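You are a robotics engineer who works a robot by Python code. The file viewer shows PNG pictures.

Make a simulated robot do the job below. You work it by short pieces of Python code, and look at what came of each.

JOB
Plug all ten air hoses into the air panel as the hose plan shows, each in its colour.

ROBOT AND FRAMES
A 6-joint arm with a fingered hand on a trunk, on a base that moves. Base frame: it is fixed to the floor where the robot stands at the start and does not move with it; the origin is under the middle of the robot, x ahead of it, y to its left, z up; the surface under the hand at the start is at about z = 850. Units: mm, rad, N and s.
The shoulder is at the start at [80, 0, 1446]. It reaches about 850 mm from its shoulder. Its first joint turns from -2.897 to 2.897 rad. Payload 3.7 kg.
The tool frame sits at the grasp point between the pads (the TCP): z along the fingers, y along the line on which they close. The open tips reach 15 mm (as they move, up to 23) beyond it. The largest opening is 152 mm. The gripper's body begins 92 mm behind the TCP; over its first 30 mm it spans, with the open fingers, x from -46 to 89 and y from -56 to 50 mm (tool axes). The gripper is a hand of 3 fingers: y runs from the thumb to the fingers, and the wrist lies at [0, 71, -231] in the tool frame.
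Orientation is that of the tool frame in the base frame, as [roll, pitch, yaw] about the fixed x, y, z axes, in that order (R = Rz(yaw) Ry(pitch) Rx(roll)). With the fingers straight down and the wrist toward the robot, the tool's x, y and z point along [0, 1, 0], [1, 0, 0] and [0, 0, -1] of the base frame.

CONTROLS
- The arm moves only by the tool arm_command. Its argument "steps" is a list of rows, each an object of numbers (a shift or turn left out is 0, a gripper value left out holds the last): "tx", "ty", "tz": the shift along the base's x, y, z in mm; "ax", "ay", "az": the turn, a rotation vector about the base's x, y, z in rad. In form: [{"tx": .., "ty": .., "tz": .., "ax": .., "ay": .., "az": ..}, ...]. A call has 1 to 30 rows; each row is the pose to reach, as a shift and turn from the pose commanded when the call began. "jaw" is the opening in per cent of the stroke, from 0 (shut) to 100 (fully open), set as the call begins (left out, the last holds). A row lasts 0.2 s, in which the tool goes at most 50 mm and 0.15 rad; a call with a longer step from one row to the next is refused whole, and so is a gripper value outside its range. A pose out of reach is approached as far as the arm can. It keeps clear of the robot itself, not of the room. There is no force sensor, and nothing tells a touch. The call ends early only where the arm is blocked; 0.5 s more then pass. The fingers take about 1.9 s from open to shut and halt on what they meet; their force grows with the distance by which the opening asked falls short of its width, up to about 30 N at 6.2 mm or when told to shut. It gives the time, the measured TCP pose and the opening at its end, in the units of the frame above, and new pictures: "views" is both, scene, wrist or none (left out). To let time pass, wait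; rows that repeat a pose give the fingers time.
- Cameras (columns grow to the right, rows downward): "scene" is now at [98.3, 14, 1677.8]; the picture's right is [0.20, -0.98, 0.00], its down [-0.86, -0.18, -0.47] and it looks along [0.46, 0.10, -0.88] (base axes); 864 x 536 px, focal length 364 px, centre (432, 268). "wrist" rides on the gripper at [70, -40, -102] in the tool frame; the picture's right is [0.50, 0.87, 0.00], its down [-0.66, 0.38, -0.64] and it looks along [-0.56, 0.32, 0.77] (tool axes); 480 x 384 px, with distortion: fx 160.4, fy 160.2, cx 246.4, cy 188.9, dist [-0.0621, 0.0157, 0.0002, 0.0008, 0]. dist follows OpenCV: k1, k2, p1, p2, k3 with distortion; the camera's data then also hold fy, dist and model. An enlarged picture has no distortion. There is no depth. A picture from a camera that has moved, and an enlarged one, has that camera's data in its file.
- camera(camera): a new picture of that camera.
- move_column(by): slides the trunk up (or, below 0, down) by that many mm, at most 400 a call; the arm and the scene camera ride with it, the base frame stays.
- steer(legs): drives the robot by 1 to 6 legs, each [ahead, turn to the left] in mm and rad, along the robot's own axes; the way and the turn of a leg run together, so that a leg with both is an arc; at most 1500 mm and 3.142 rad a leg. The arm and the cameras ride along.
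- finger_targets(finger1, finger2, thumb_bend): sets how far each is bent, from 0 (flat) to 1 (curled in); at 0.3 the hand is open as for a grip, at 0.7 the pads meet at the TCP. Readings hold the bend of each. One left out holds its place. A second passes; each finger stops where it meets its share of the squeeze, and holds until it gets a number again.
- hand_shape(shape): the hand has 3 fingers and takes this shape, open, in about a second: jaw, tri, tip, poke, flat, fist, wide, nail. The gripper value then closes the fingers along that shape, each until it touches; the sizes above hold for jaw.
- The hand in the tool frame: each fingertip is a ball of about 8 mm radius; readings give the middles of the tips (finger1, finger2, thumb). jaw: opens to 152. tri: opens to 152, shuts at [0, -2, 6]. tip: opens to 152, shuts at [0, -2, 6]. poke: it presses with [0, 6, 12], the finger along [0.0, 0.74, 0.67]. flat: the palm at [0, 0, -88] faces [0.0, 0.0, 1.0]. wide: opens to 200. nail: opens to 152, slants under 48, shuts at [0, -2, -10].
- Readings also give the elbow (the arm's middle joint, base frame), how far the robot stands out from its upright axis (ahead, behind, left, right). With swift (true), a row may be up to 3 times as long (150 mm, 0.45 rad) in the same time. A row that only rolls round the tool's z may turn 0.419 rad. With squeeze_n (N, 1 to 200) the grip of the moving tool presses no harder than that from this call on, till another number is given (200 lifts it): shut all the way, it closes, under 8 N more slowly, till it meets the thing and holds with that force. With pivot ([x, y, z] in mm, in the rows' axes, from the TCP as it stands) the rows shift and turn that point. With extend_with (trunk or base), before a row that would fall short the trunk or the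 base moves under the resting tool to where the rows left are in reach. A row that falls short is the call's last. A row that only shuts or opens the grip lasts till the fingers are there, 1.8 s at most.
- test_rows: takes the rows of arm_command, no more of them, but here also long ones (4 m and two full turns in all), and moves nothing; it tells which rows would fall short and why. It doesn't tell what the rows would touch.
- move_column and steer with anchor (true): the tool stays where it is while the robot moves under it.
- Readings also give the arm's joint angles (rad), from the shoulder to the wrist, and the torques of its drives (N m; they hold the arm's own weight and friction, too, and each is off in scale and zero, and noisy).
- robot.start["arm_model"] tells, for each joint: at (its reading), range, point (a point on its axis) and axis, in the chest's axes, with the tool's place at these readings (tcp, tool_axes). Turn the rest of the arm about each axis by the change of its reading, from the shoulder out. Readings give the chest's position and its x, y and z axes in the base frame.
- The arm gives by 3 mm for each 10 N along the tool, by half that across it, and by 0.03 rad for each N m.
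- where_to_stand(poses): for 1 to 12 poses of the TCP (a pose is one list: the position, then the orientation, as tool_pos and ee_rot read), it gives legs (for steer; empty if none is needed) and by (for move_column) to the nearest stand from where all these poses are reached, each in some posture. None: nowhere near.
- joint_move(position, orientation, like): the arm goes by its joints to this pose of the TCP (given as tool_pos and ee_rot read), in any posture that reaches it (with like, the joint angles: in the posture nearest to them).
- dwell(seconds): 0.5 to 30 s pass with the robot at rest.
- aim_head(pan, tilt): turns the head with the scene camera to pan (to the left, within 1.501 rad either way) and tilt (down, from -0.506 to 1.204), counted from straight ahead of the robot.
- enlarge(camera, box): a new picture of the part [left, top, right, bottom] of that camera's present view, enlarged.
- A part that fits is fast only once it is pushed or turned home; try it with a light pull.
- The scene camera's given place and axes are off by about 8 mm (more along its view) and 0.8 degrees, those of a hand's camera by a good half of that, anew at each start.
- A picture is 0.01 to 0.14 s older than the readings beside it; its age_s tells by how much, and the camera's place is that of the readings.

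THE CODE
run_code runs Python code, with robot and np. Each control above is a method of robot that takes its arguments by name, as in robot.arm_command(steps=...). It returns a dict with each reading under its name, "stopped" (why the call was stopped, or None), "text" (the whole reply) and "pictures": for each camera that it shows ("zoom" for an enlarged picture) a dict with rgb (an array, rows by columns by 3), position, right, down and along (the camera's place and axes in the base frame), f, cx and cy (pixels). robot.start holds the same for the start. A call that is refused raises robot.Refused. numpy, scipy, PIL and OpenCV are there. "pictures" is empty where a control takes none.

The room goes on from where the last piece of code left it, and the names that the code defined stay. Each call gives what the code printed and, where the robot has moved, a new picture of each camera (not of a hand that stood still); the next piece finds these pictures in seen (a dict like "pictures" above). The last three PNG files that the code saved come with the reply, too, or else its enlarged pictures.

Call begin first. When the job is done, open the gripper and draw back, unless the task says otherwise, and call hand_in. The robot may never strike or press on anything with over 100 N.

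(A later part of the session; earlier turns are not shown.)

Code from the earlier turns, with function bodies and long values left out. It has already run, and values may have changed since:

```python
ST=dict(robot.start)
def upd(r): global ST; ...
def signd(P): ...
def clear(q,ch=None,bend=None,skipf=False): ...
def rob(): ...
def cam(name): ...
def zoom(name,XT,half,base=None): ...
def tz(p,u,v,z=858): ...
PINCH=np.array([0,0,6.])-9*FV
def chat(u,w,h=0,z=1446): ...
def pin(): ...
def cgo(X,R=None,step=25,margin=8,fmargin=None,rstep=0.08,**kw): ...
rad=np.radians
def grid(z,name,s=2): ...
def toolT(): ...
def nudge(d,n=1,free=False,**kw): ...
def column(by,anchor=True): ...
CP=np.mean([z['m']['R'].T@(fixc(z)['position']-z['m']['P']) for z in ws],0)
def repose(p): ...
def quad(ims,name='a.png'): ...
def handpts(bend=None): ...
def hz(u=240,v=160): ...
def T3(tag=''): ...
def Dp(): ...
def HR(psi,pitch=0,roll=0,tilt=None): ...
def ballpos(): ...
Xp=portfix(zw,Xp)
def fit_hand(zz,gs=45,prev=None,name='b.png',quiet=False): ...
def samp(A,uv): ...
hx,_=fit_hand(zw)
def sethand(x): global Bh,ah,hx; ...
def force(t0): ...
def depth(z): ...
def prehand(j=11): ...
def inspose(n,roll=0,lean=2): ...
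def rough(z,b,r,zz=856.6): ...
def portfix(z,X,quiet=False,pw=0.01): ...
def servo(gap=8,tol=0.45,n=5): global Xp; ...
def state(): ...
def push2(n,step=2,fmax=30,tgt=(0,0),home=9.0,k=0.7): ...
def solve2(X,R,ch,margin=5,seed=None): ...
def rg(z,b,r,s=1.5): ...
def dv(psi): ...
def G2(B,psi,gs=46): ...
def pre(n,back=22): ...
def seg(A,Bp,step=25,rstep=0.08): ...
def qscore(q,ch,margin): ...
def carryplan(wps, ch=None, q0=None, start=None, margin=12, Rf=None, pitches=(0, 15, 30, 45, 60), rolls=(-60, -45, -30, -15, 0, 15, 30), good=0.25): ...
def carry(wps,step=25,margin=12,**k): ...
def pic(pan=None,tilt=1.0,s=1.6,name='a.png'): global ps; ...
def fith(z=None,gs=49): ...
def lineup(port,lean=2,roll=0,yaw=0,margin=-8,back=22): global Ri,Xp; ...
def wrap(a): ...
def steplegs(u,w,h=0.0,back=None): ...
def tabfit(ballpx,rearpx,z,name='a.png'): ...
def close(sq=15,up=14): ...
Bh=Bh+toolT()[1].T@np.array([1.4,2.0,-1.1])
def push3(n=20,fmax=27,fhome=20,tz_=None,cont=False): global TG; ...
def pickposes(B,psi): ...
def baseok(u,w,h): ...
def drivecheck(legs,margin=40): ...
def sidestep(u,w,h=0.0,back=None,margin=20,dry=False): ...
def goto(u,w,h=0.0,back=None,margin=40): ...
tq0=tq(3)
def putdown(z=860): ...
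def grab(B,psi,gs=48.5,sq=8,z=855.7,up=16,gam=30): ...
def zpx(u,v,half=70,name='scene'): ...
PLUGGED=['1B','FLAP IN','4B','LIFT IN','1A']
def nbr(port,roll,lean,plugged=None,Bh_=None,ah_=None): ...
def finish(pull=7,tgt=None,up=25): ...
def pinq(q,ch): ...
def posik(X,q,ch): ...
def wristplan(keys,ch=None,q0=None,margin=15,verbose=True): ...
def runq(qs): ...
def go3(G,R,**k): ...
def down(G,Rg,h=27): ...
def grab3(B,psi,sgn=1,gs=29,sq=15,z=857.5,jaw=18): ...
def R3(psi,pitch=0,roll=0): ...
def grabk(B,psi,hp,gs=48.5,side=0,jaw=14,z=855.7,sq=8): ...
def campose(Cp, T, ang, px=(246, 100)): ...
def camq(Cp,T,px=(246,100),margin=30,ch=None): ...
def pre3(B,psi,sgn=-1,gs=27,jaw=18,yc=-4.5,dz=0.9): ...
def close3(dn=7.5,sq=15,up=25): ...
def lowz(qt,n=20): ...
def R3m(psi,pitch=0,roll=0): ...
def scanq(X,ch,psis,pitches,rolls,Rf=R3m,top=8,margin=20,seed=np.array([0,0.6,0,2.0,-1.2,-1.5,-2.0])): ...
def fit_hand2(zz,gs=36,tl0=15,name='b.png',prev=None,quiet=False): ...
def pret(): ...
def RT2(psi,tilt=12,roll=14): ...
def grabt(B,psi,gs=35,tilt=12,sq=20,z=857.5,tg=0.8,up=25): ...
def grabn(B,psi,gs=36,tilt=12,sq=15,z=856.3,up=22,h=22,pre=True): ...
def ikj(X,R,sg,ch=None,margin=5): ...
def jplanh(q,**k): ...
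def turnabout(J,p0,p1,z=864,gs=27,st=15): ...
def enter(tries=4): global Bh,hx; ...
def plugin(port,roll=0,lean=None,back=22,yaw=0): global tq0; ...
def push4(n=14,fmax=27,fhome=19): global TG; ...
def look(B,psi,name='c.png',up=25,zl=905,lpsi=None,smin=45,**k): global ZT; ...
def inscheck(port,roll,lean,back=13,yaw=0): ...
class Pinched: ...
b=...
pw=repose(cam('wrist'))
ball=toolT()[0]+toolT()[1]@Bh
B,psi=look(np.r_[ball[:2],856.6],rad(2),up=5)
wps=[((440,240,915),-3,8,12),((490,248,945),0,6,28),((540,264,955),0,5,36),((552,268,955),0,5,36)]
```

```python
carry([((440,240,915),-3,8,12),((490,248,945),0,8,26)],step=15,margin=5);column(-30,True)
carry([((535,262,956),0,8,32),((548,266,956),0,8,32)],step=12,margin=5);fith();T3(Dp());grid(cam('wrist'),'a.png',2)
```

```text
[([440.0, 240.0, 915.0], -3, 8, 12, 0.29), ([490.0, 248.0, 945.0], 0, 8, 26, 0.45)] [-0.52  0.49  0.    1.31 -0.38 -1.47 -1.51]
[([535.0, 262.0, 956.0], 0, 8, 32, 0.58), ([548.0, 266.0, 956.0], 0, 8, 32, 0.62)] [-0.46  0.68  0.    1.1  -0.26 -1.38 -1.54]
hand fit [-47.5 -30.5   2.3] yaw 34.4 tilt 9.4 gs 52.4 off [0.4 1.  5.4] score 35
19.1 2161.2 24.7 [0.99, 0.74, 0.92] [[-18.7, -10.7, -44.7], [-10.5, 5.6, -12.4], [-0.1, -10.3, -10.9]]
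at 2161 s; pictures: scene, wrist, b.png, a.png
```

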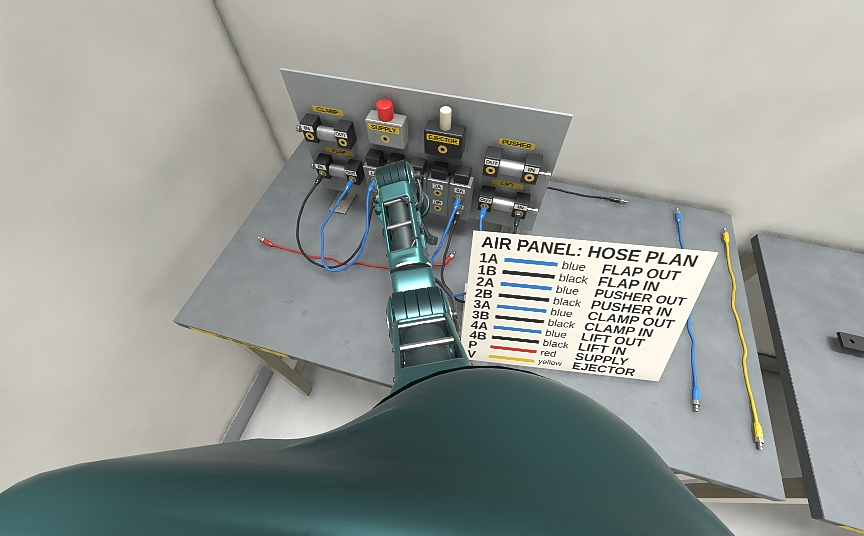

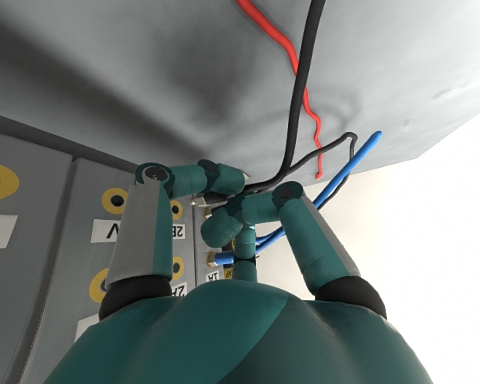

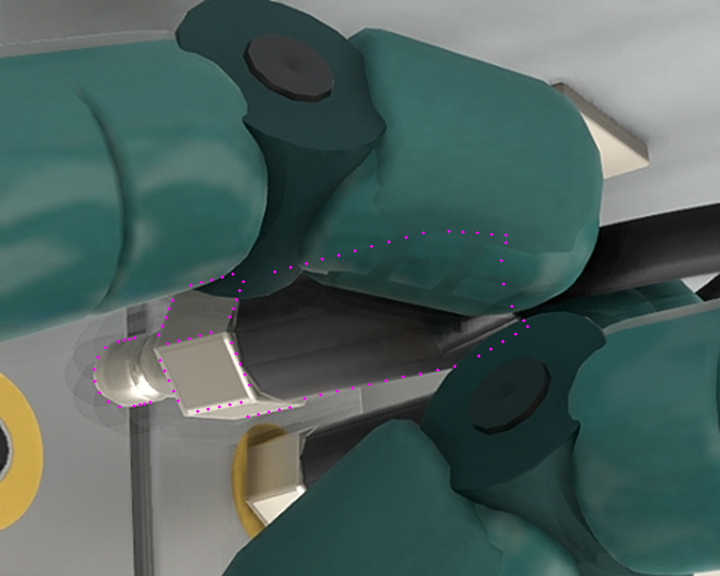

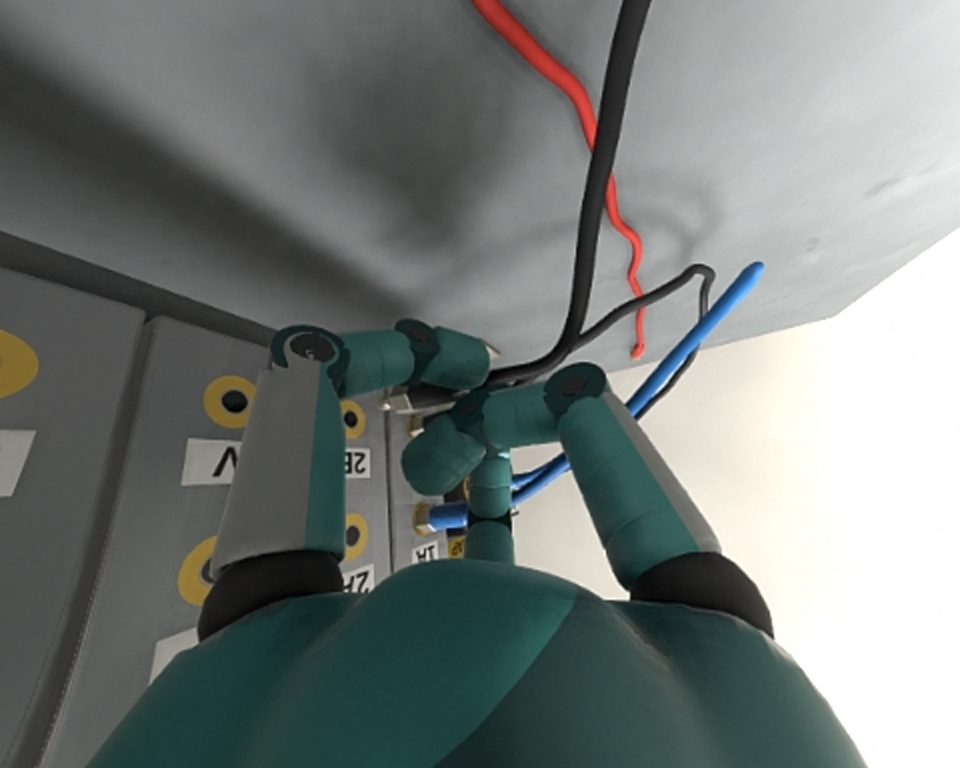

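```python
ok=plugin('2B',roll=32,back=16)
```

```text
ring [618.5 268.9 953.8] 34
hand fit [-45.8 -30.6   0.9] yaw 34.6 tilt 10.5 gs 50.9 off [0.6 0.2 3.3] score 40
ring [619.7 269.6 953.7] 37
servo err [-1.2  0.4  0.2]
-2.3:[-2.1, 0.1, 0.1] F3 -0.8:[-2.5, -0.6, -0.3] F3 0.7:[-1.7, -0.3, -1.4] F5 2.2:[-1.3, -0.1, -0.2] F6 STALL
touch err [-3.  -4.1  1.1] fit [-46.5 -32.    0.2] 28 was [-45.8 -30.6   0.9]
servo err [ 0.   4.  -0.8]
servo err [ 1.1 -0.1  0.8]
servo err [ 0.5  0.3 -0. ]
-7.0:[-7.1, -0.2, -0.1] F3 -5.5:[-6.8, -0.3, -0.9] F5 -4.0:[-6.7, -0.5, -0.9] F8 -2.5:[-6.6, -0.5, -1.0] F11 STALL
touch err [-3.   4.6 -2. ] fit [-44.5 -30.5   0.7] 40 was [-43.  -31.7  -0.7]
at 2173 s; pictures: scene, wrist, b.png, c.png
```

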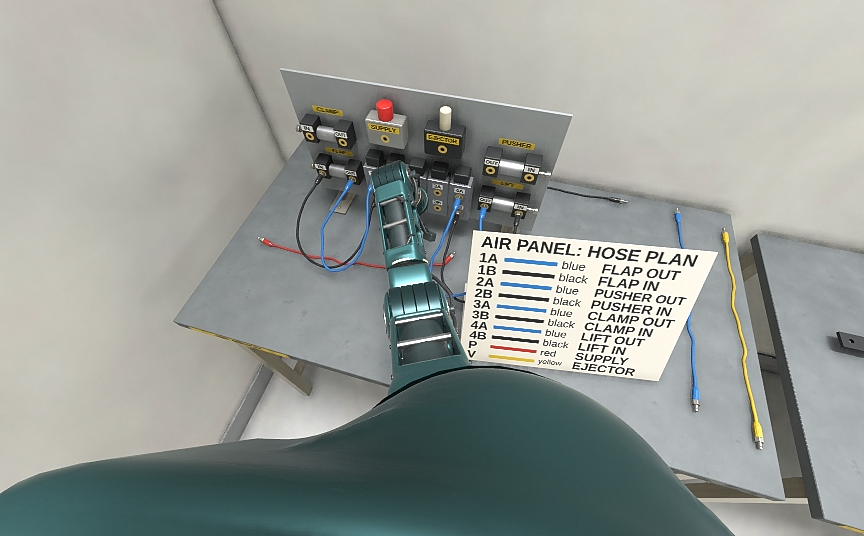

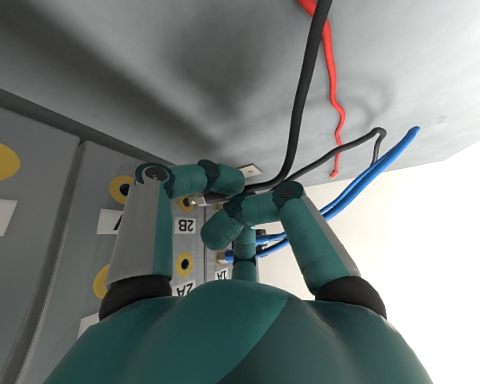

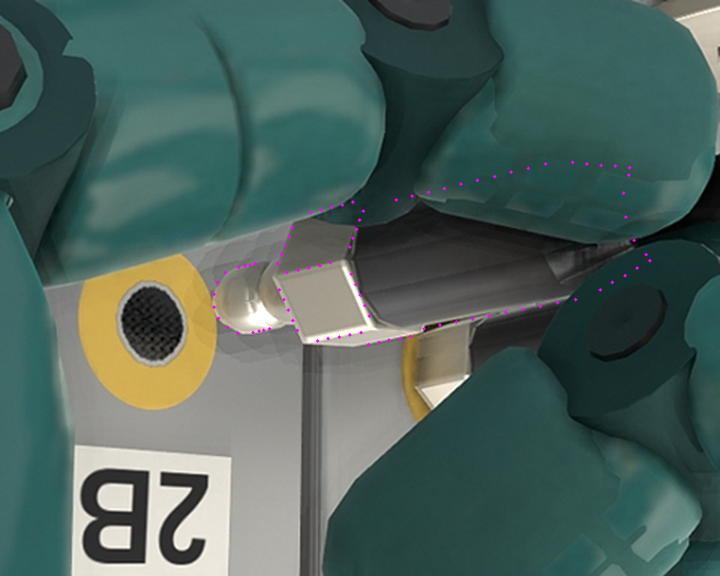

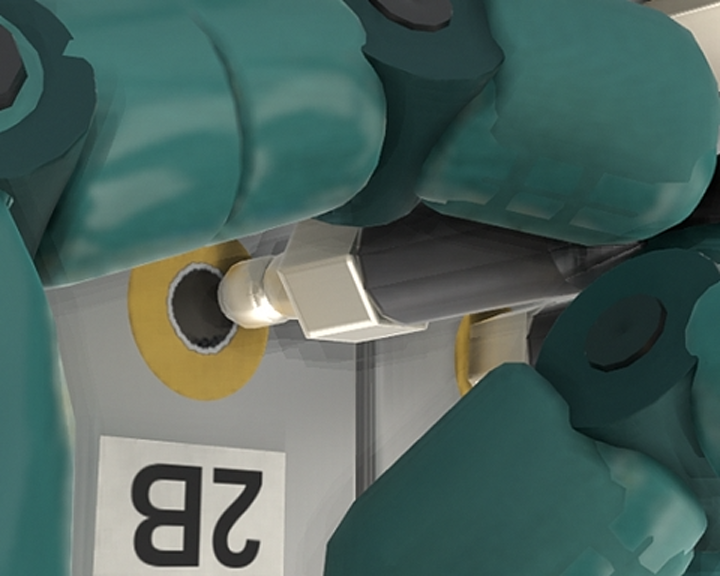

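```python
p,R=toolT();d=R@(np.array([-44.5,-30.5,0.7])-CP);d/=np.linalg.norm(d)
Btrue=np.array([-43,-31.7,-0.7])+R.T@(np.array([3.6,5.1,-1.0])-d*0.8/d[0]);print(d.round(2),Btrue.round(1),(R@(Btrue-np.array([-45.8,-30.6,0.9]))).round(1))
z=hz(205,200);x,s=fit_hand(z,prev=np.r_[-45.8,-30.6,0.9,rad(34.6),rad(10.5),hx[5]]);print((R@(Btrue-x[:3])).round(1),Dp())
```

```text
[ 0.69  0.69 -0.23] [-46.7 -30.3   2.7] [ 0.8  1.5 -1. ]
hand fit [-44.9 -30.9   1. ] yaw 34.9 tilt 11.1 gs 50.3 off [ 0.9 -0.3  3. ] score 41
[ 1.4  2.  -0.4] 19.1
at 2173 s; pictures: b.png
```

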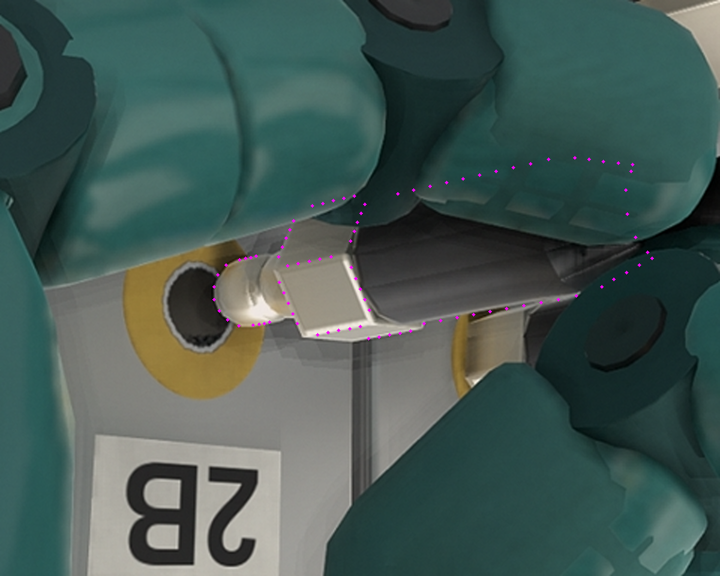

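```python
def enter(tries=3):
    global Bh,hx
    for a in range(tries):
        log=[];stall=False
        for i in range(16):
            nudge([1.5,0,0]);z=hz(205,200);r=depth(z);cmd=(ballpos()-Xp)[0];f=np.linalg.norm(force(tq0))
            log.append('%.1f:%s F%.0f'%(cmd,None if r is None else r[0].tolist(),f))
            if r is None: continue
            d=r[0][0];lag=cmd-d
            if d>1.2 and lag<5.5: print(' '.join(log[-5:]),'IN');return True
            if (d<-2.2 and lag>3.0 and (f>4 or lag>4.2)) or (lag>4.6 and f>7.5) or lag>6: stall=True;break
        print(' '.join(log[-5:]),'STALL');grid(z,'c.png',1.5)
        if not stall: return False
        ring=ballpos()-r[0];x,s=fit_hand(z,prev=hx,name=None,quiet=True);p,R=toolT();Cw=p+R@CP;Bw=p+R@x[:3]
        Bt=Cw+(Bw-Cw)*(ring[0]-3.7-Cw[0])/(Bw[0]-Cw[0]);e=Bt-ring;print('touch err',e.round(1),'fit',x[:3].round(1),round(s),'was',Bh.round(1))
        nudge([-7-cmd,0,0],3)
        if d>-2.2 or s<33 or np.hypot(e[1],e[2])>6: return False
        off=R.T@(Bt-Bw);x,s=fit_hand(hz(205,200),prev=x,name=None,quiet=True);sethand(x);Bh=Bh+off
        if not servo(): return False
    return False
sethand(x);Bh=x[:3]+R.T@np.array([1.0,1.4,-0.4]);nudge([-2,0,0]);print(servo());ok=enter() and push4()
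```

```text
servo err [-2.6 -3.   0.4]
servo err [ 0.6 -1.5  1.1]
servo err [-0.4 -0.4  0.2]
True
-1.6:[-3.1, -1.0, 0.6] F2 -0.1:[-1.8, -0.2, 0.5] F5 1.4:[-1.0, -0.2, 0.2] F5 2.9:[0.3, -1.0, 0.5] F4 4.4:[2.1, -0.2, 0.1] F5 IN
6:[2.8, 0.5, 0.1]/33 F8 D19.1
8:[3.6, 0.8, -1.0]/33 F11 D19.1
10:[5.0, 1.3, -1.3]/33 F12 D19.1
12:[3.9, -0.5, -1.1]/32 F14 D19.1
14:[7.0, -0.3, 0.6]/32 F13 D19.1
16:[10.0, 0.6, -0.5]/34 F14 D19.1
18:[9.6, -0.1, -0.8]/34 F16 D19.1
20:[9.8, -0.1, -1.2]/35 F20 D19.2
home [-0.1 -0.7]
at 2184 s; pictures: scene, wrist, a.png
```

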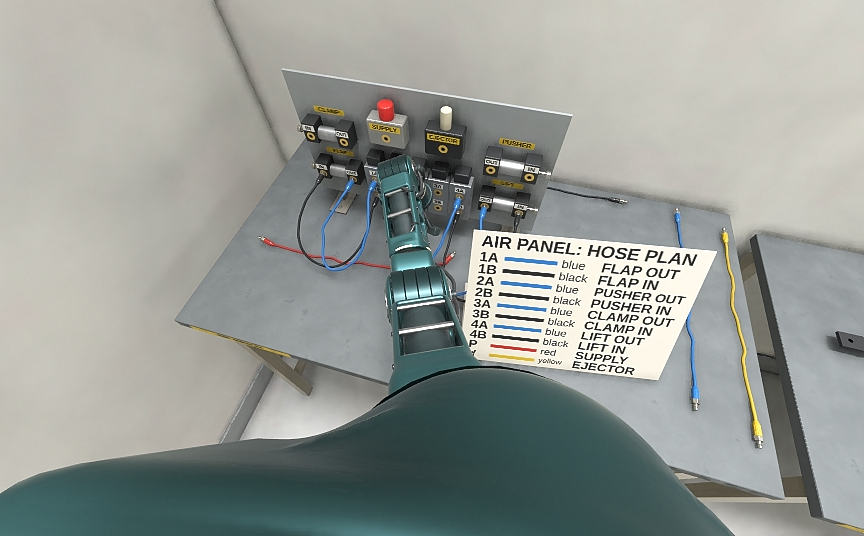

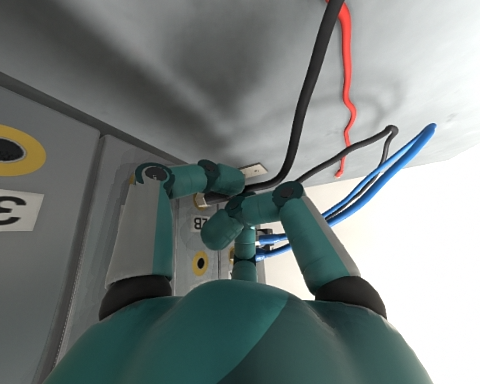

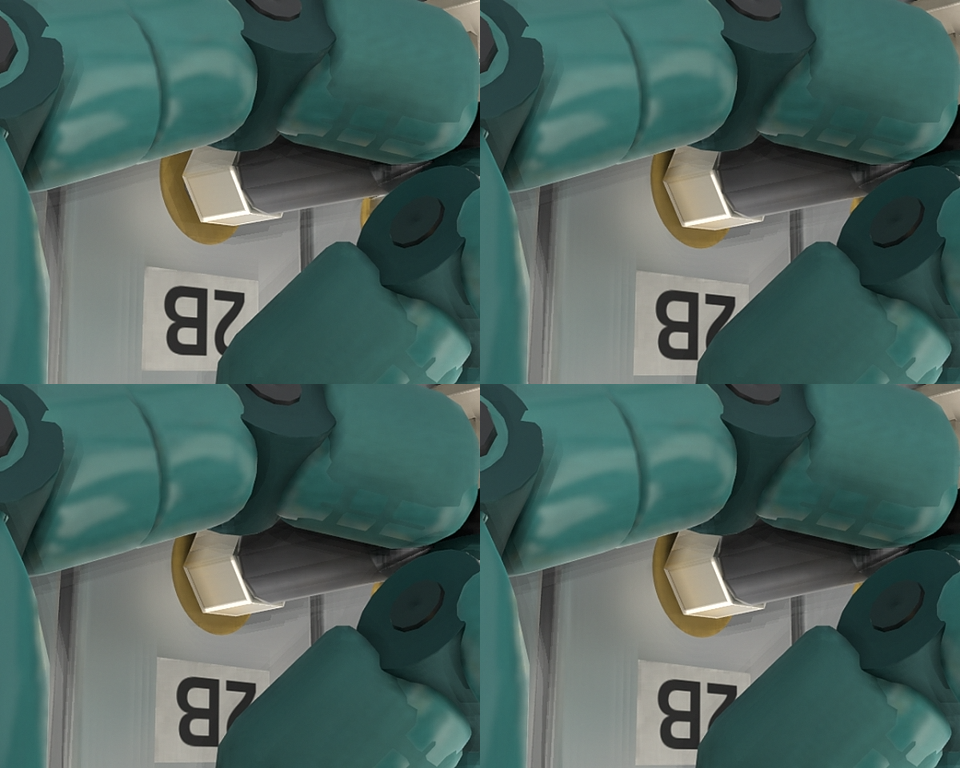

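```python
finish(up=18)
```

```text
neutral (array([ 9.5, -0.5, -0.1]), 33) [ 4. -0. -0.]
pull 5.0 (array([ 7.7, -0.2,  0. ]), 34) [-7.  1.  2.] 19.1
at 2191 s; pictures: scene, wrist, a.png
```

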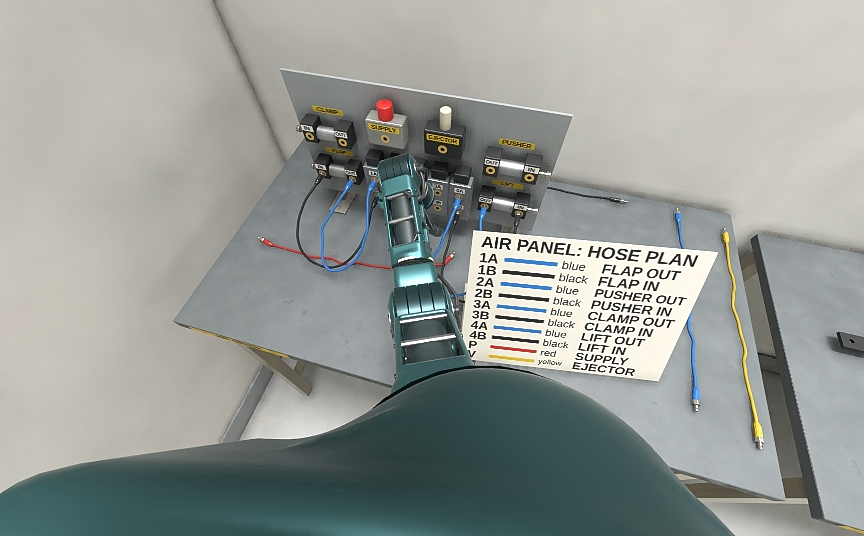

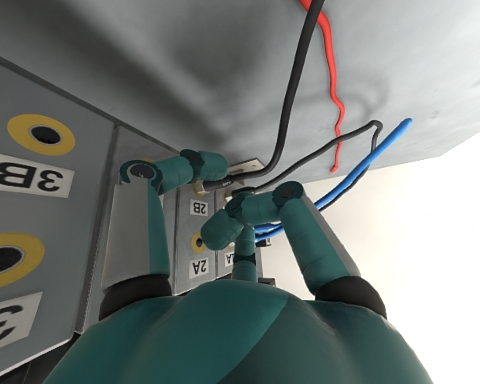

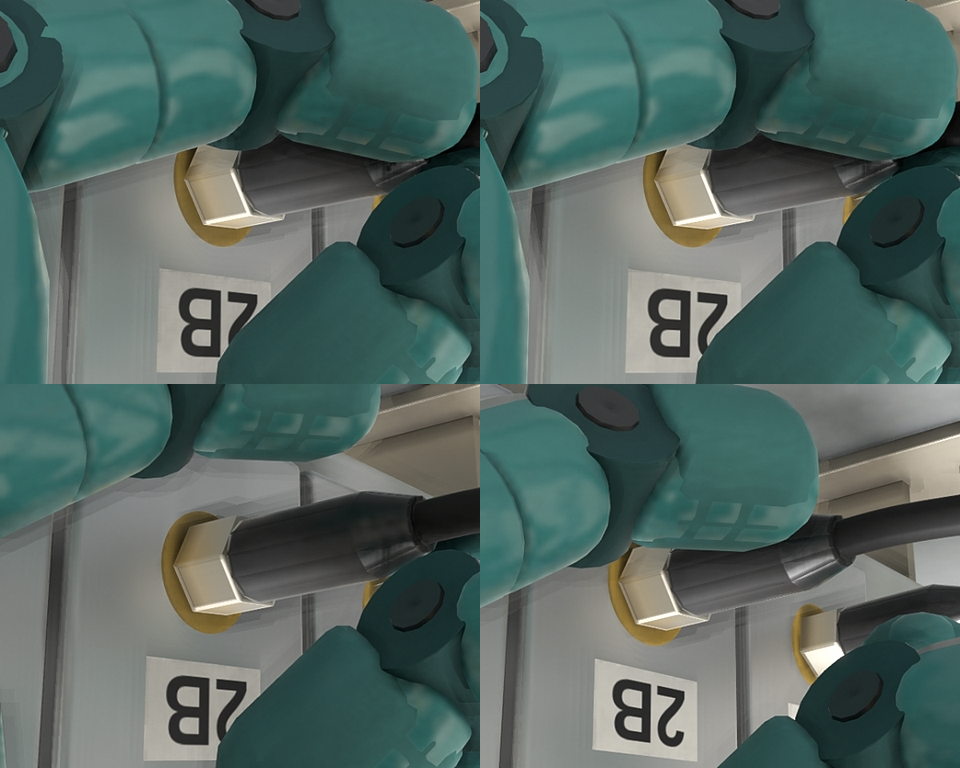

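```python
PLUGGED.append('2B');print(pin()[0].round())
carry([((555,245,1000),0,8,22),((500,232,1050),0,8,5),((380,200,1050),0,10,-10)],margin=4);prehand(14)
pw=repose(cam('wrist'));grid(pw,'a.png',2)
```

```text
[570. 258. 971.]
Traceback (most recent call last):
  File "code341", line 2, in <module>
    carry([((555,245,1000),0,8,22),((500,232,1050),0,8,5),((380,200,1050),0,10,-10)],margin=4);prehand(14)
    ~~~~~^^^^^^^^^^^^^^^^^^^^^^^^^^^^^^^^^^^^^^^^^^^^^^^^^^^^^^^^^^^^^^^^^^^^^^^^^^^^^^^^^^^^^
  File "code133", line 28, in carry
    pl=carryplan(wps,margin=margin,**k);A=pin();poses=[]
AssertionError: ('no way to', array([ 380.,  200., 1050.]), 0)
at 2191 s; pictures: none, as the robot has not moved
```

```python
carry([((555,245,1000),0,8,22),((500,232,1045),0,8,5)],margin=4);prehand(14);column(75,True)
carry([((380,220,1050),10,None,None)],margin=8)
pw=repose(cam('wrist'));grid(pw,'a.png',2)
```

```text
[([555.0, 245.0, 1000.0], 0, 8, 22, 0.43), ([500.0, 232.0, 1045.0], 0, 8, 5, 0.11)] [-0.63  0.74  0.    1.35 -0.75 -1.9  -1.74]
32.6 2196.4 27.1 [1.0, 0.7, 0.56] [[-17.9, -9.9, -47.6], [-15.6, 9.4, -9.4], [-0.2, -19.3, -9.4]]
[([380.0, 220.0, 1050.0], 10, 15, 15, 0.23)] [-0.72  0.21  0.    1.96 -0.62 -1.77 -1.72]
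at 2200 s; pictures: scene, wrist, a.png
```

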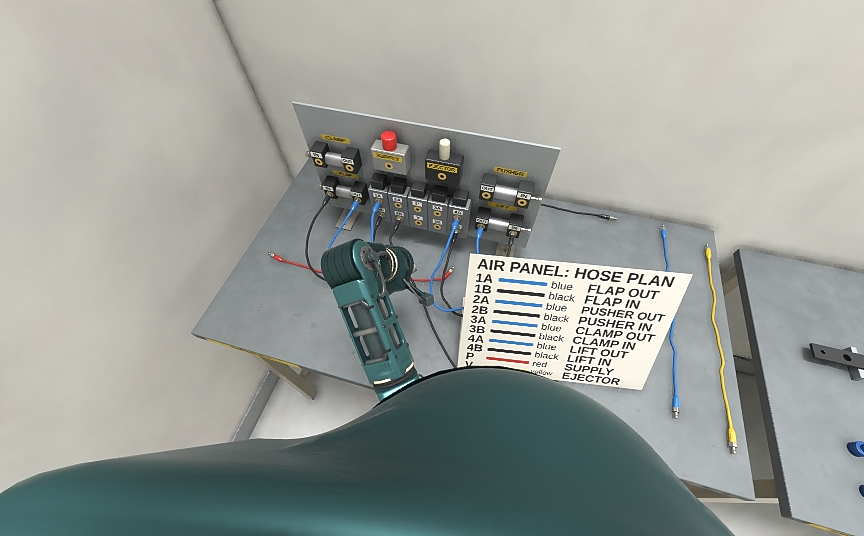

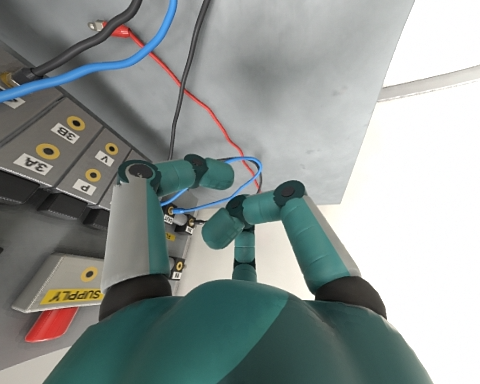

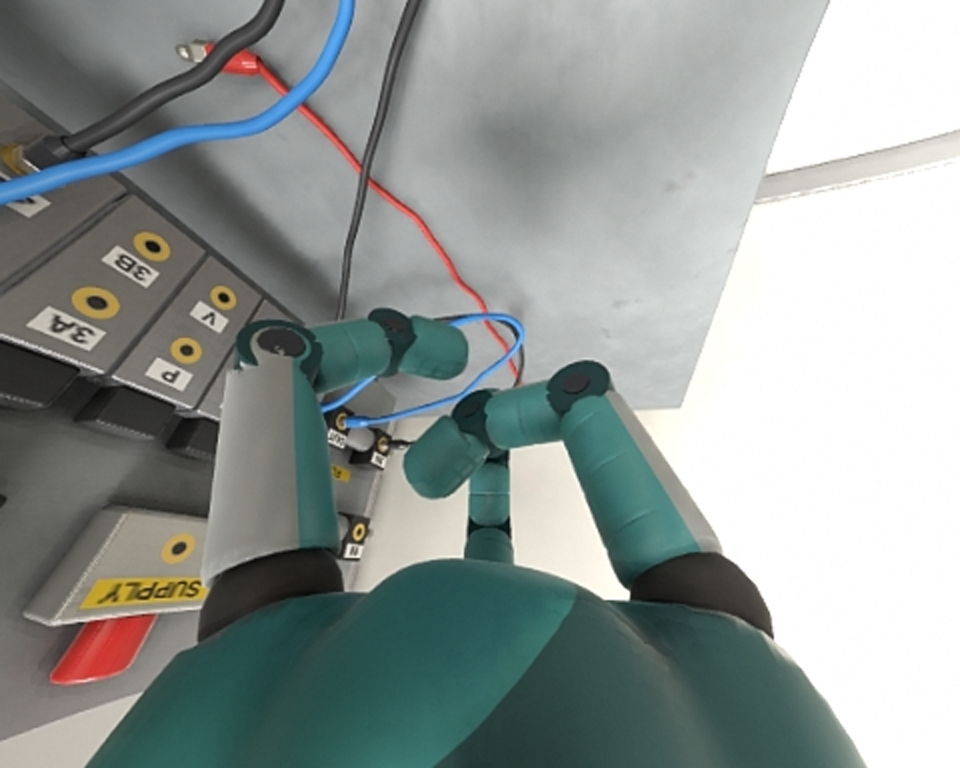

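```python
goto(-220,rob()[1],0,margin=20);pic(0.0,0.95,name=None);zs=zpx(432,330,110);grid(zs,'a.png',1.4);print(pin()[0].round())
```

```text
rob [-227.72  -19.7    -0.01]
[ 211.  217. 1052.]
at 2203 s; pictures: scene, wrist, a.png
```

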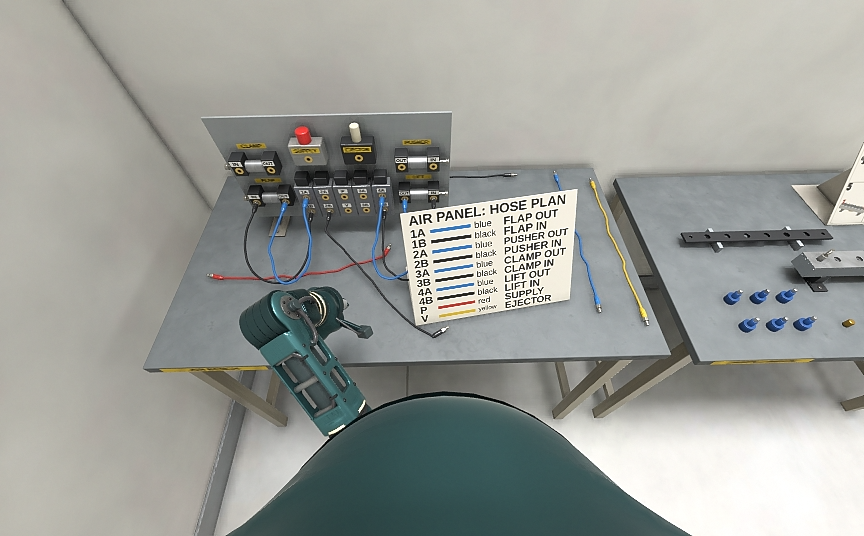

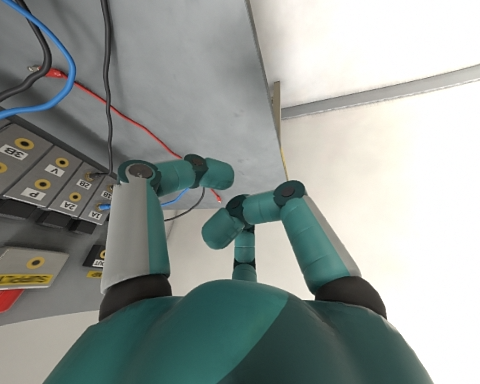

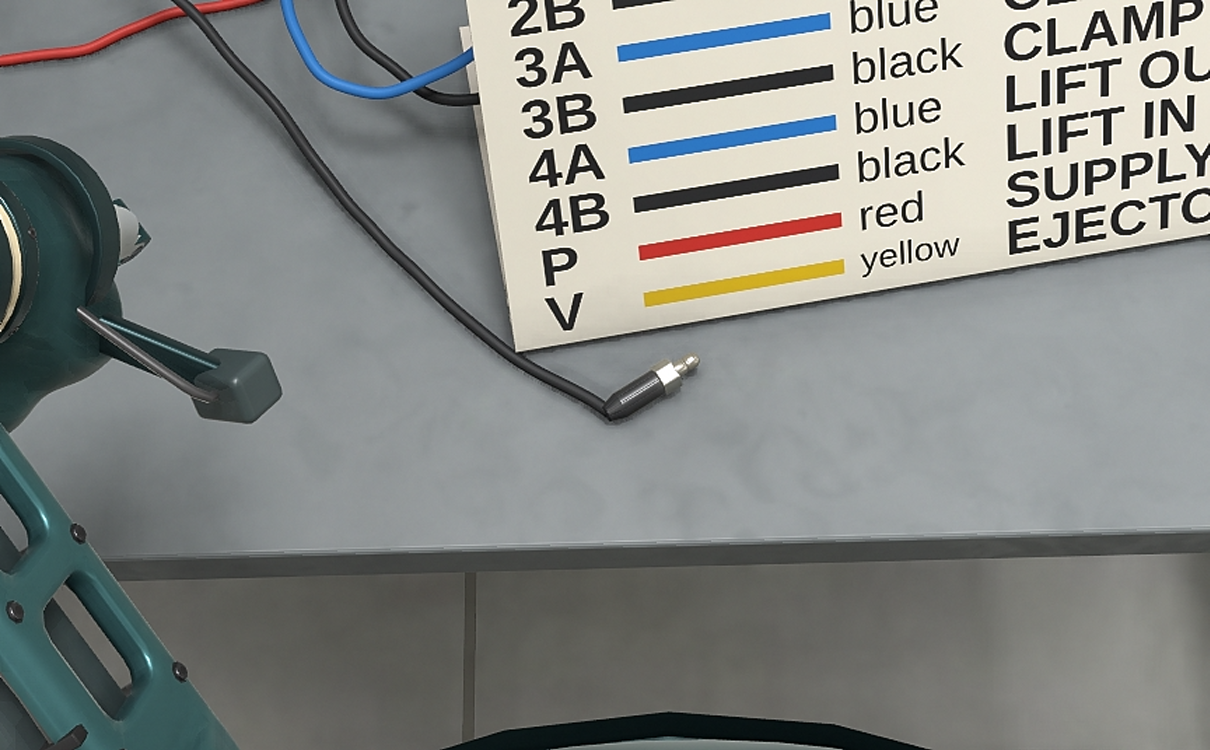

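```python
Bq,pq=rg(zs,(692,361),(610,412),1.4);print('corner',tz(zs,517/1.4,351/1.4,850).round(),tz(zs,1200/1.4,237/1.4,850).round(),'hose',[tz(zs,x/1.4,y/1.4,853).round() for x,y in ((560,385),(500,345),(400,260))])
prehand(20)
def handclear(X,R):
    H=handpts();A=X-R@PINCH+H[:,:3]@R.T;d=signd(A)-H[:,3];return round(d.min(),1),int(d.argmin())
for hp in (-56,-75,-90,-105,-120):
    print(hp,[handclear(np.r_[(Bq-gs*dv(pq))[:2],856],HR(hp,pt,0,0)) for gs,pt in ((30,0),(38,0),(38,8),(46,0))])
with Pinched():
  for st in ((-120,300),(-60,300),(-120,200),(-60,200),(-180,250)):
    print(st,[[(lambda b:b and (b[0],round(b[1][1],2)))(ikj(Bq-38*dv(pq),HR(hp,0,0,0),-1,chat(*st,0,zc),-20)) for hp in (-100,-120)] for zc in (1440,1475)])
```

```text
rough [291.1 -55.6 856.6] -57.7 46.1
corner [302.  27. 850.] [ 353. -307.  850.] hose [array([282.,   6., 853.]), array([304.,  34., 853.]), array([351.,  83., 853.])]
39.9 2206.9 28.4 [1.0, 0.68, 0.53] [[-16.8, -10.9, -47.0], [-20.0, 11.7, -9.9], [0.1, -22.8, -10.9]]
-56 [(np.float64(-12.1), 13), (np.float64(-12.7), 12), (np.float64(-13.2), 11), (np.float64(-13.4), 11)]
-75 [(np.float64(-13.6), 12), (np.float64(-13.7), 11), (np.float64(-11.7), 11), (np.float64(-10.9), 11)]
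-90 [(np.float64(-10.6), 11), (np.float64(-7.8), 11), (np.float64(-6.6), 11), (np.float64(-5.0), 11)]
-105 [(np.float64(-1.6), 11), (np.float64(1.2), 11), (np.float64(1.7), 11), (np.float64(4.1), 11)]
-120 [(np.float64(8.1), 14), (np.float64(11.1), 14), (np.float64(11.6), 14), (np.float64(14.2), 14)]
(-120, 300) [[(np.float64(0.29), np.float64(0.69)), None], [None, None]]
(-60, 300) [[(0.24, np.float64(0.44)), (0.14, np.float64(0.54))], [(0.4, np.float64(0.5)), (np.float64(0.19), np.float64(0.66))]]
(-120, 200) [[(0.08, np.float64(0.41)), None], [(0.23, np.float64(0.46)), (0.19, np.float64(0.56))]]
(-60, 200) [[(0.03, np.float64(0.23)), None], [(0.16, np.float64(0.25)), (0.05, np.float64(0.32))]]
(-180, 250) [[None, None], [None, None]]
at 2207 s; pictures: scene, wrist
```

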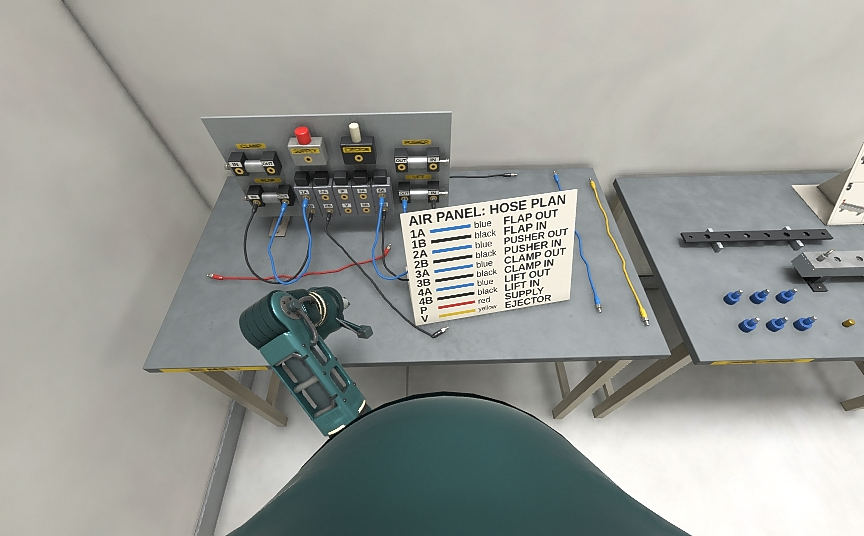

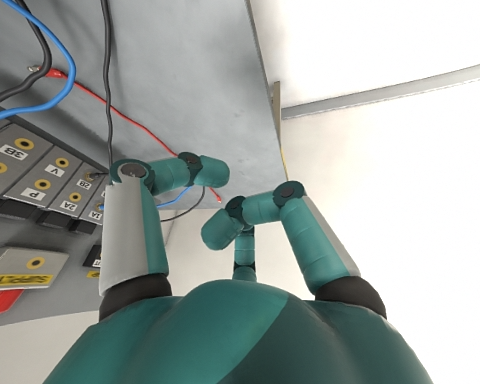

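```python
prehand(11);X,R=pin();cgo([150,100,1060],HR(0,15,0,0))
goto(-228,310,0,back=True);goto(-50,310,0,margin=25);print(pin()[0].round())
b=ikj([250,130,960],HR(-95,0,10,0),-1);print(b);jplanh(b[1])
cgo([255,40,930],HR(-110,0,5,0));cgo([265,-5,912],HR(-118,0,0,0));z=repose(zoom('wrist',Bq-40*dv(pq),60));grid(z,'a.png',2);pw=repose(cam('wrist'))
```

```text
27.7 2210.1 27.1 [1.0, 0.71, 0.57] [[-19.4, -10.8, -47.1], [-13.3, 7.4, -9.3], [-0.2, -17.0, -10.8]]
rob [-224.25  309.57   -0.03]
rob [-51.93 310.98  -0.  ]
[ 319.  429. 1061.]
None
Traceback (most recent call last):
  File "code345", line 3, in <module>
    b=ikj([250,130,960],HR(-95,0,10,0),-1);print(b);jplanh(b[1])
                                                           ~^^^
TypeError: 'NoneType' object is not subscriptable
at 2223 s; pictures: scene, wrist
```

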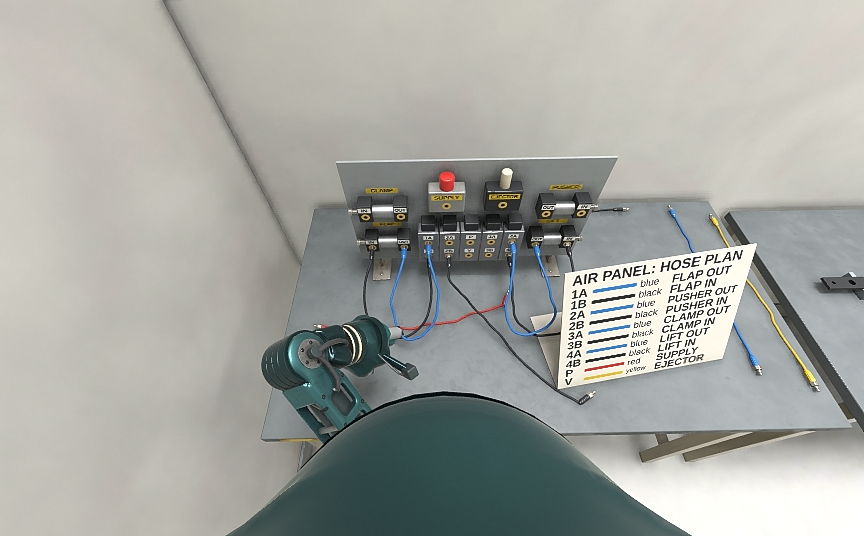

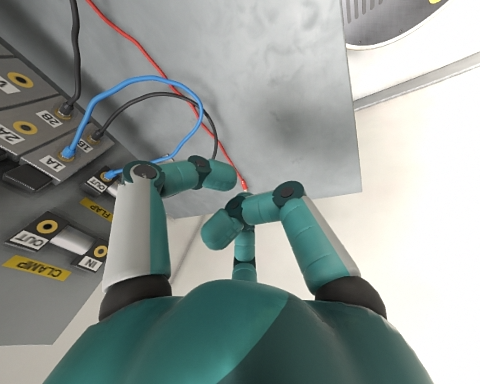

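```python
for X_,p_,pt in (([260,0,905],-118,0),([260,0,905],-105,0),([250,20,920],-100,10),([279,-2,856],-122,0),([279,-2,880],-122,0),([270,130,858],-100,0),([270,130,858],-85,0)):
    b=ikj(X_,HR(p_,pt,0,0),-1,margin=-10);print(X_,p_,b and (b[0],b[1].round(2),clear(b[1])))
b=ikj([250,20,915],HR(-100,10,0,0),-1);jplanh(b[1],margin=25)
z=repose(zoom('wrist',Bq-40*dv(pq),60));grid(z,'a.png',2);pw=repose(cam('wrist'))
```

```text
[260, 0, 905] -118 (0.0, array([ 0.77,  0.43,  0.  ,  1.11, -0.54, -2.  , -0.91]), (42.9, 'sign', 24))
[260, 0, 905] -105 (0.09, array([ 0.74,  0.37,  0.  ,  1.19, -0.62, -1.92, -1.12]), (35.7, 'sign', 21))
[250, 20, 920] -100 (0.07, array([ 0.63,  0.23,  0.  ,  1.43, -0.77, -1.94, -1.11]), (46.9, 'sign', 21))
[279, -2, 856] -122 (0.26, array([ 0.75,  0.6 ,  0.  ,  0.6 , -0.44, -1.75, -0.67]), (-2.7, 'table', 27))
[279, -2, 880] -122 (0.12, array([ 0.75,  0.53,  0.  ,  0.82, -0.46, -1.89, -0.74]), (16.0, 'sign', 24))
[270, 130, 858] -100 (0.04, array([ 0.44,  0.17,  0.  ,  1.32, -0.52, -1.97, -0.87]), (-0.7, 'table', 27))
[270, 130, 858] -85 (0.15, array([ 0.41,  0.11,  0.  ,  1.39, -0.61, -1.86, -1.09]), (-0.7, 'table', 27))
at 2231 s; pictures: scene, wrist, a.png
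```

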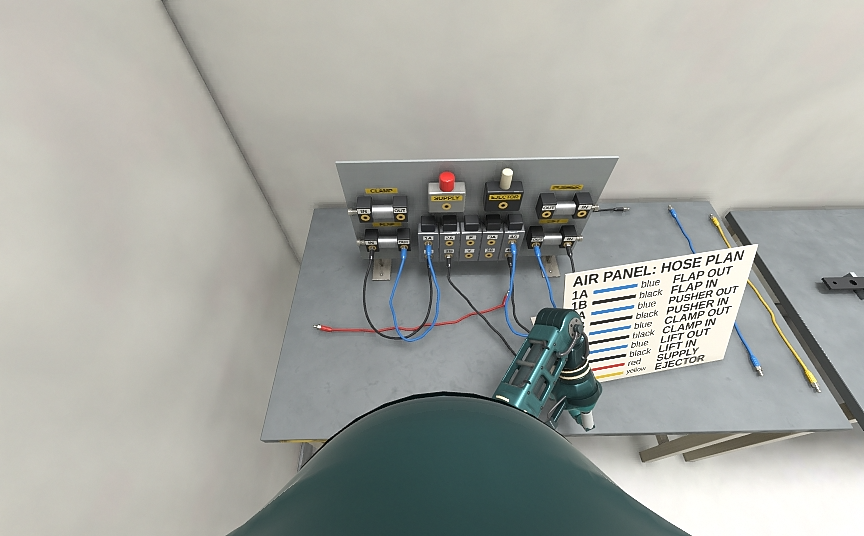

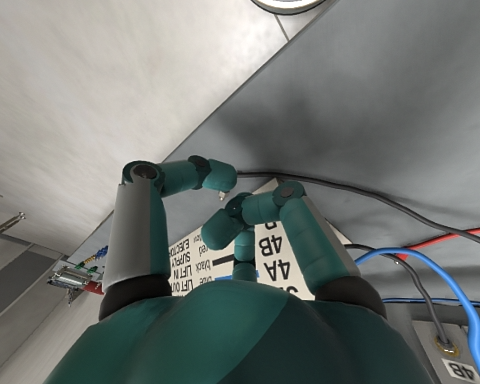

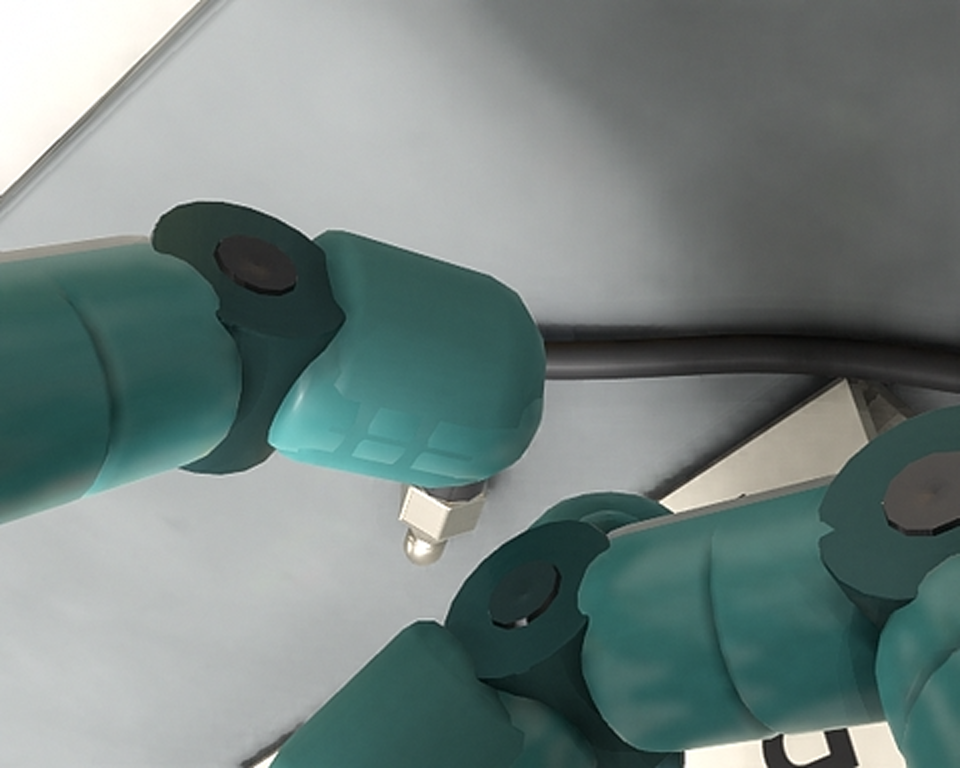

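```python
cgo([285,-25,905],HR(-108,4,0,0),margin=5);z=repose(zoom('wrist',np.array([280,-15,856]),55));grid(z,'a.png',2)
B,psi,s=fit_table2(z,Bq+[3,2,0],pq,'c.png')
```

```text
table fit [304.6 -62.7 856.6] psi -77.7 pitch -0.1 score 16
at 2232 s; pictures: scene, wrist, a.png, c.png
```

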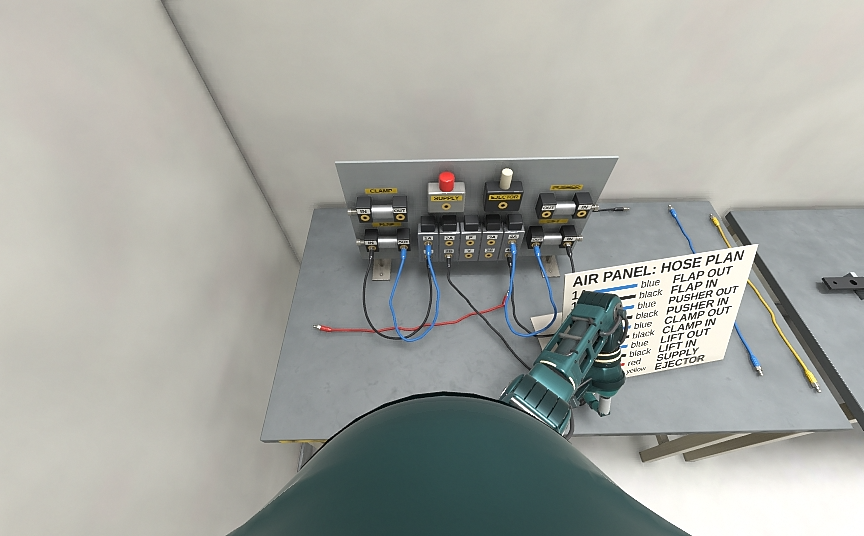

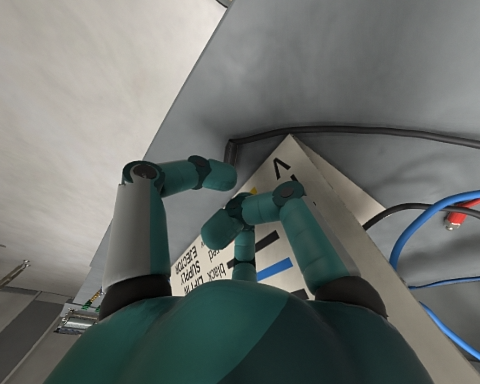

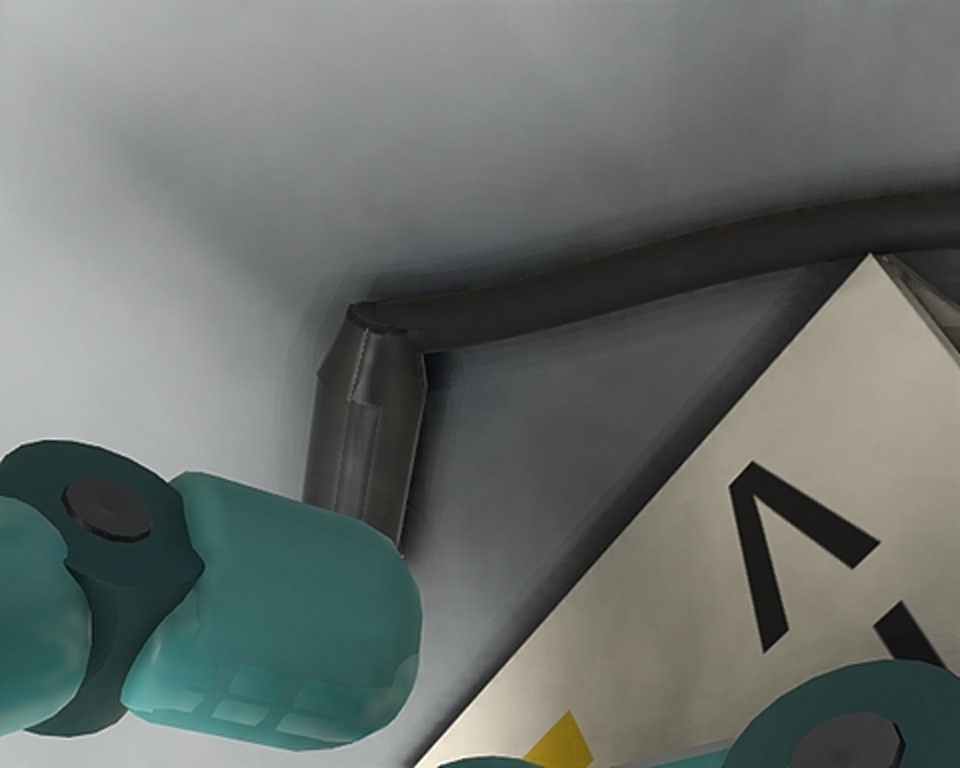

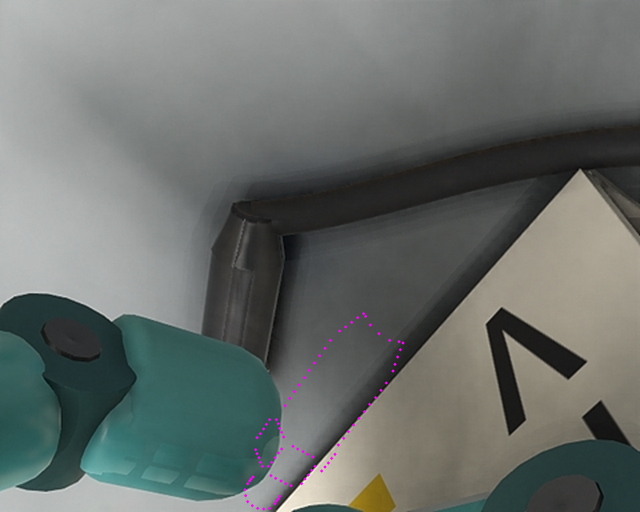

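```python
Jk=tz(z,378/2,325/2,856.3);H1=tz(z,520/2,305/2,856);H2=tz(z,760/2,238/2,855);c0=tz(z,872/2,255/2,851);c1=tz(z,415/2,765/2,851);pb=tz(z,355/2,520/2,856.6)
print(Jk.round(1),H1.round(1),H2.round(1),'sign',c0.round(1),c1.round(1),'plug dir',np.degrees(np.arctan2(*(pb-Jk)[1::-1])).round(),'hose dir',np.degrees(np.arctan2(*(Jk-H1)[1::-1])).round())
hd=(Jk-H1)/np.linalg.norm(Jk-H1)
for back in (6,10,14):
    for hp in (-115,-122,-128):
        G=Jk-back*hd;G[2]=856;b=ikj(G,HR(hp,0,0,0),-1,margin=-10);print(back,hp,handclear(G,HR(hp,0,0,0)),b and b[0],end=' | ')
    print()
```

```text
[264.5 -17.  856.3] [274.2  -4.6 856. ] [287.4  17.9 855. ] sign [298.9  24.1 851. ] [313.2 -69.4 851. ] plug dir -57.0 hose dir -128.0
6 -115 (np.float64(12.2), 13) 0.27 | 6 -122 (np.float64(15.6), 14) 0.25 | 6 -128 (np.float64(18.4), 14) 0.25 | 
10 -115 (np.float64(9.7), 13) 0.26 | 10 -122 (np.float64(12.8), 14) 0.25 | 10 -128 (np.float64(15.6), 14) 0.24 | 
14 -115 (np.float64(7.2), 14) 0.26 | 14 -122 (np.float64(10.1), 14) 0.24 | 14 -128 (np.float64(12.9), 14) 0.24 |
at 2232 s; pictures: none, as the robot has not moved
```

```python
G=Jk-11*hd;G[2]=855.7;Rg=HR(-126,0,0,0)
cgo([272,-12,885],HR(-118,0,0,0),margin=5);cgo(G+[0,0,16],Rg,step=8,margin=5);cgo(G+[0,0,7],Rg,step=7,fmargin=-8,margin=5);nudge([0,0,-7],3);ims=[hz(230,185)['rgb']]
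upd(robot.arm_command(steps=[{'tz':0.01}],jaw=0,squeeze_n=8));upd(robot.finger_targets(finger1=1.0));T3(Dp());ims.append(hz(230,185)['rgb'])
nudge([0,0,1.5]);cgo([262,40,858],HR(-112,0,0,0),step=10,fmargin=-8);ims.append(hz(230,185)['rgb']);T3(Dp());ims.append(cam('wrist')['rgb']);quad(ims)
```

```text
18.9 2237.2 9.8 [0.9, 0.73, 0.62] [[-12.6, -7.0, -29.5], [-10.3, 4.9, -7.8], [-0.3, -11.1, -8.3]]
18.3 2239.3 28.0 [1.0, 0.73, 0.62] [[-17.7, -11.3, -47.2], [-8.9, 5.0, -7.9], [-0.3, -11.1, -8.3]]
at 2239 s; pictures: scene, wrist, a.png
```

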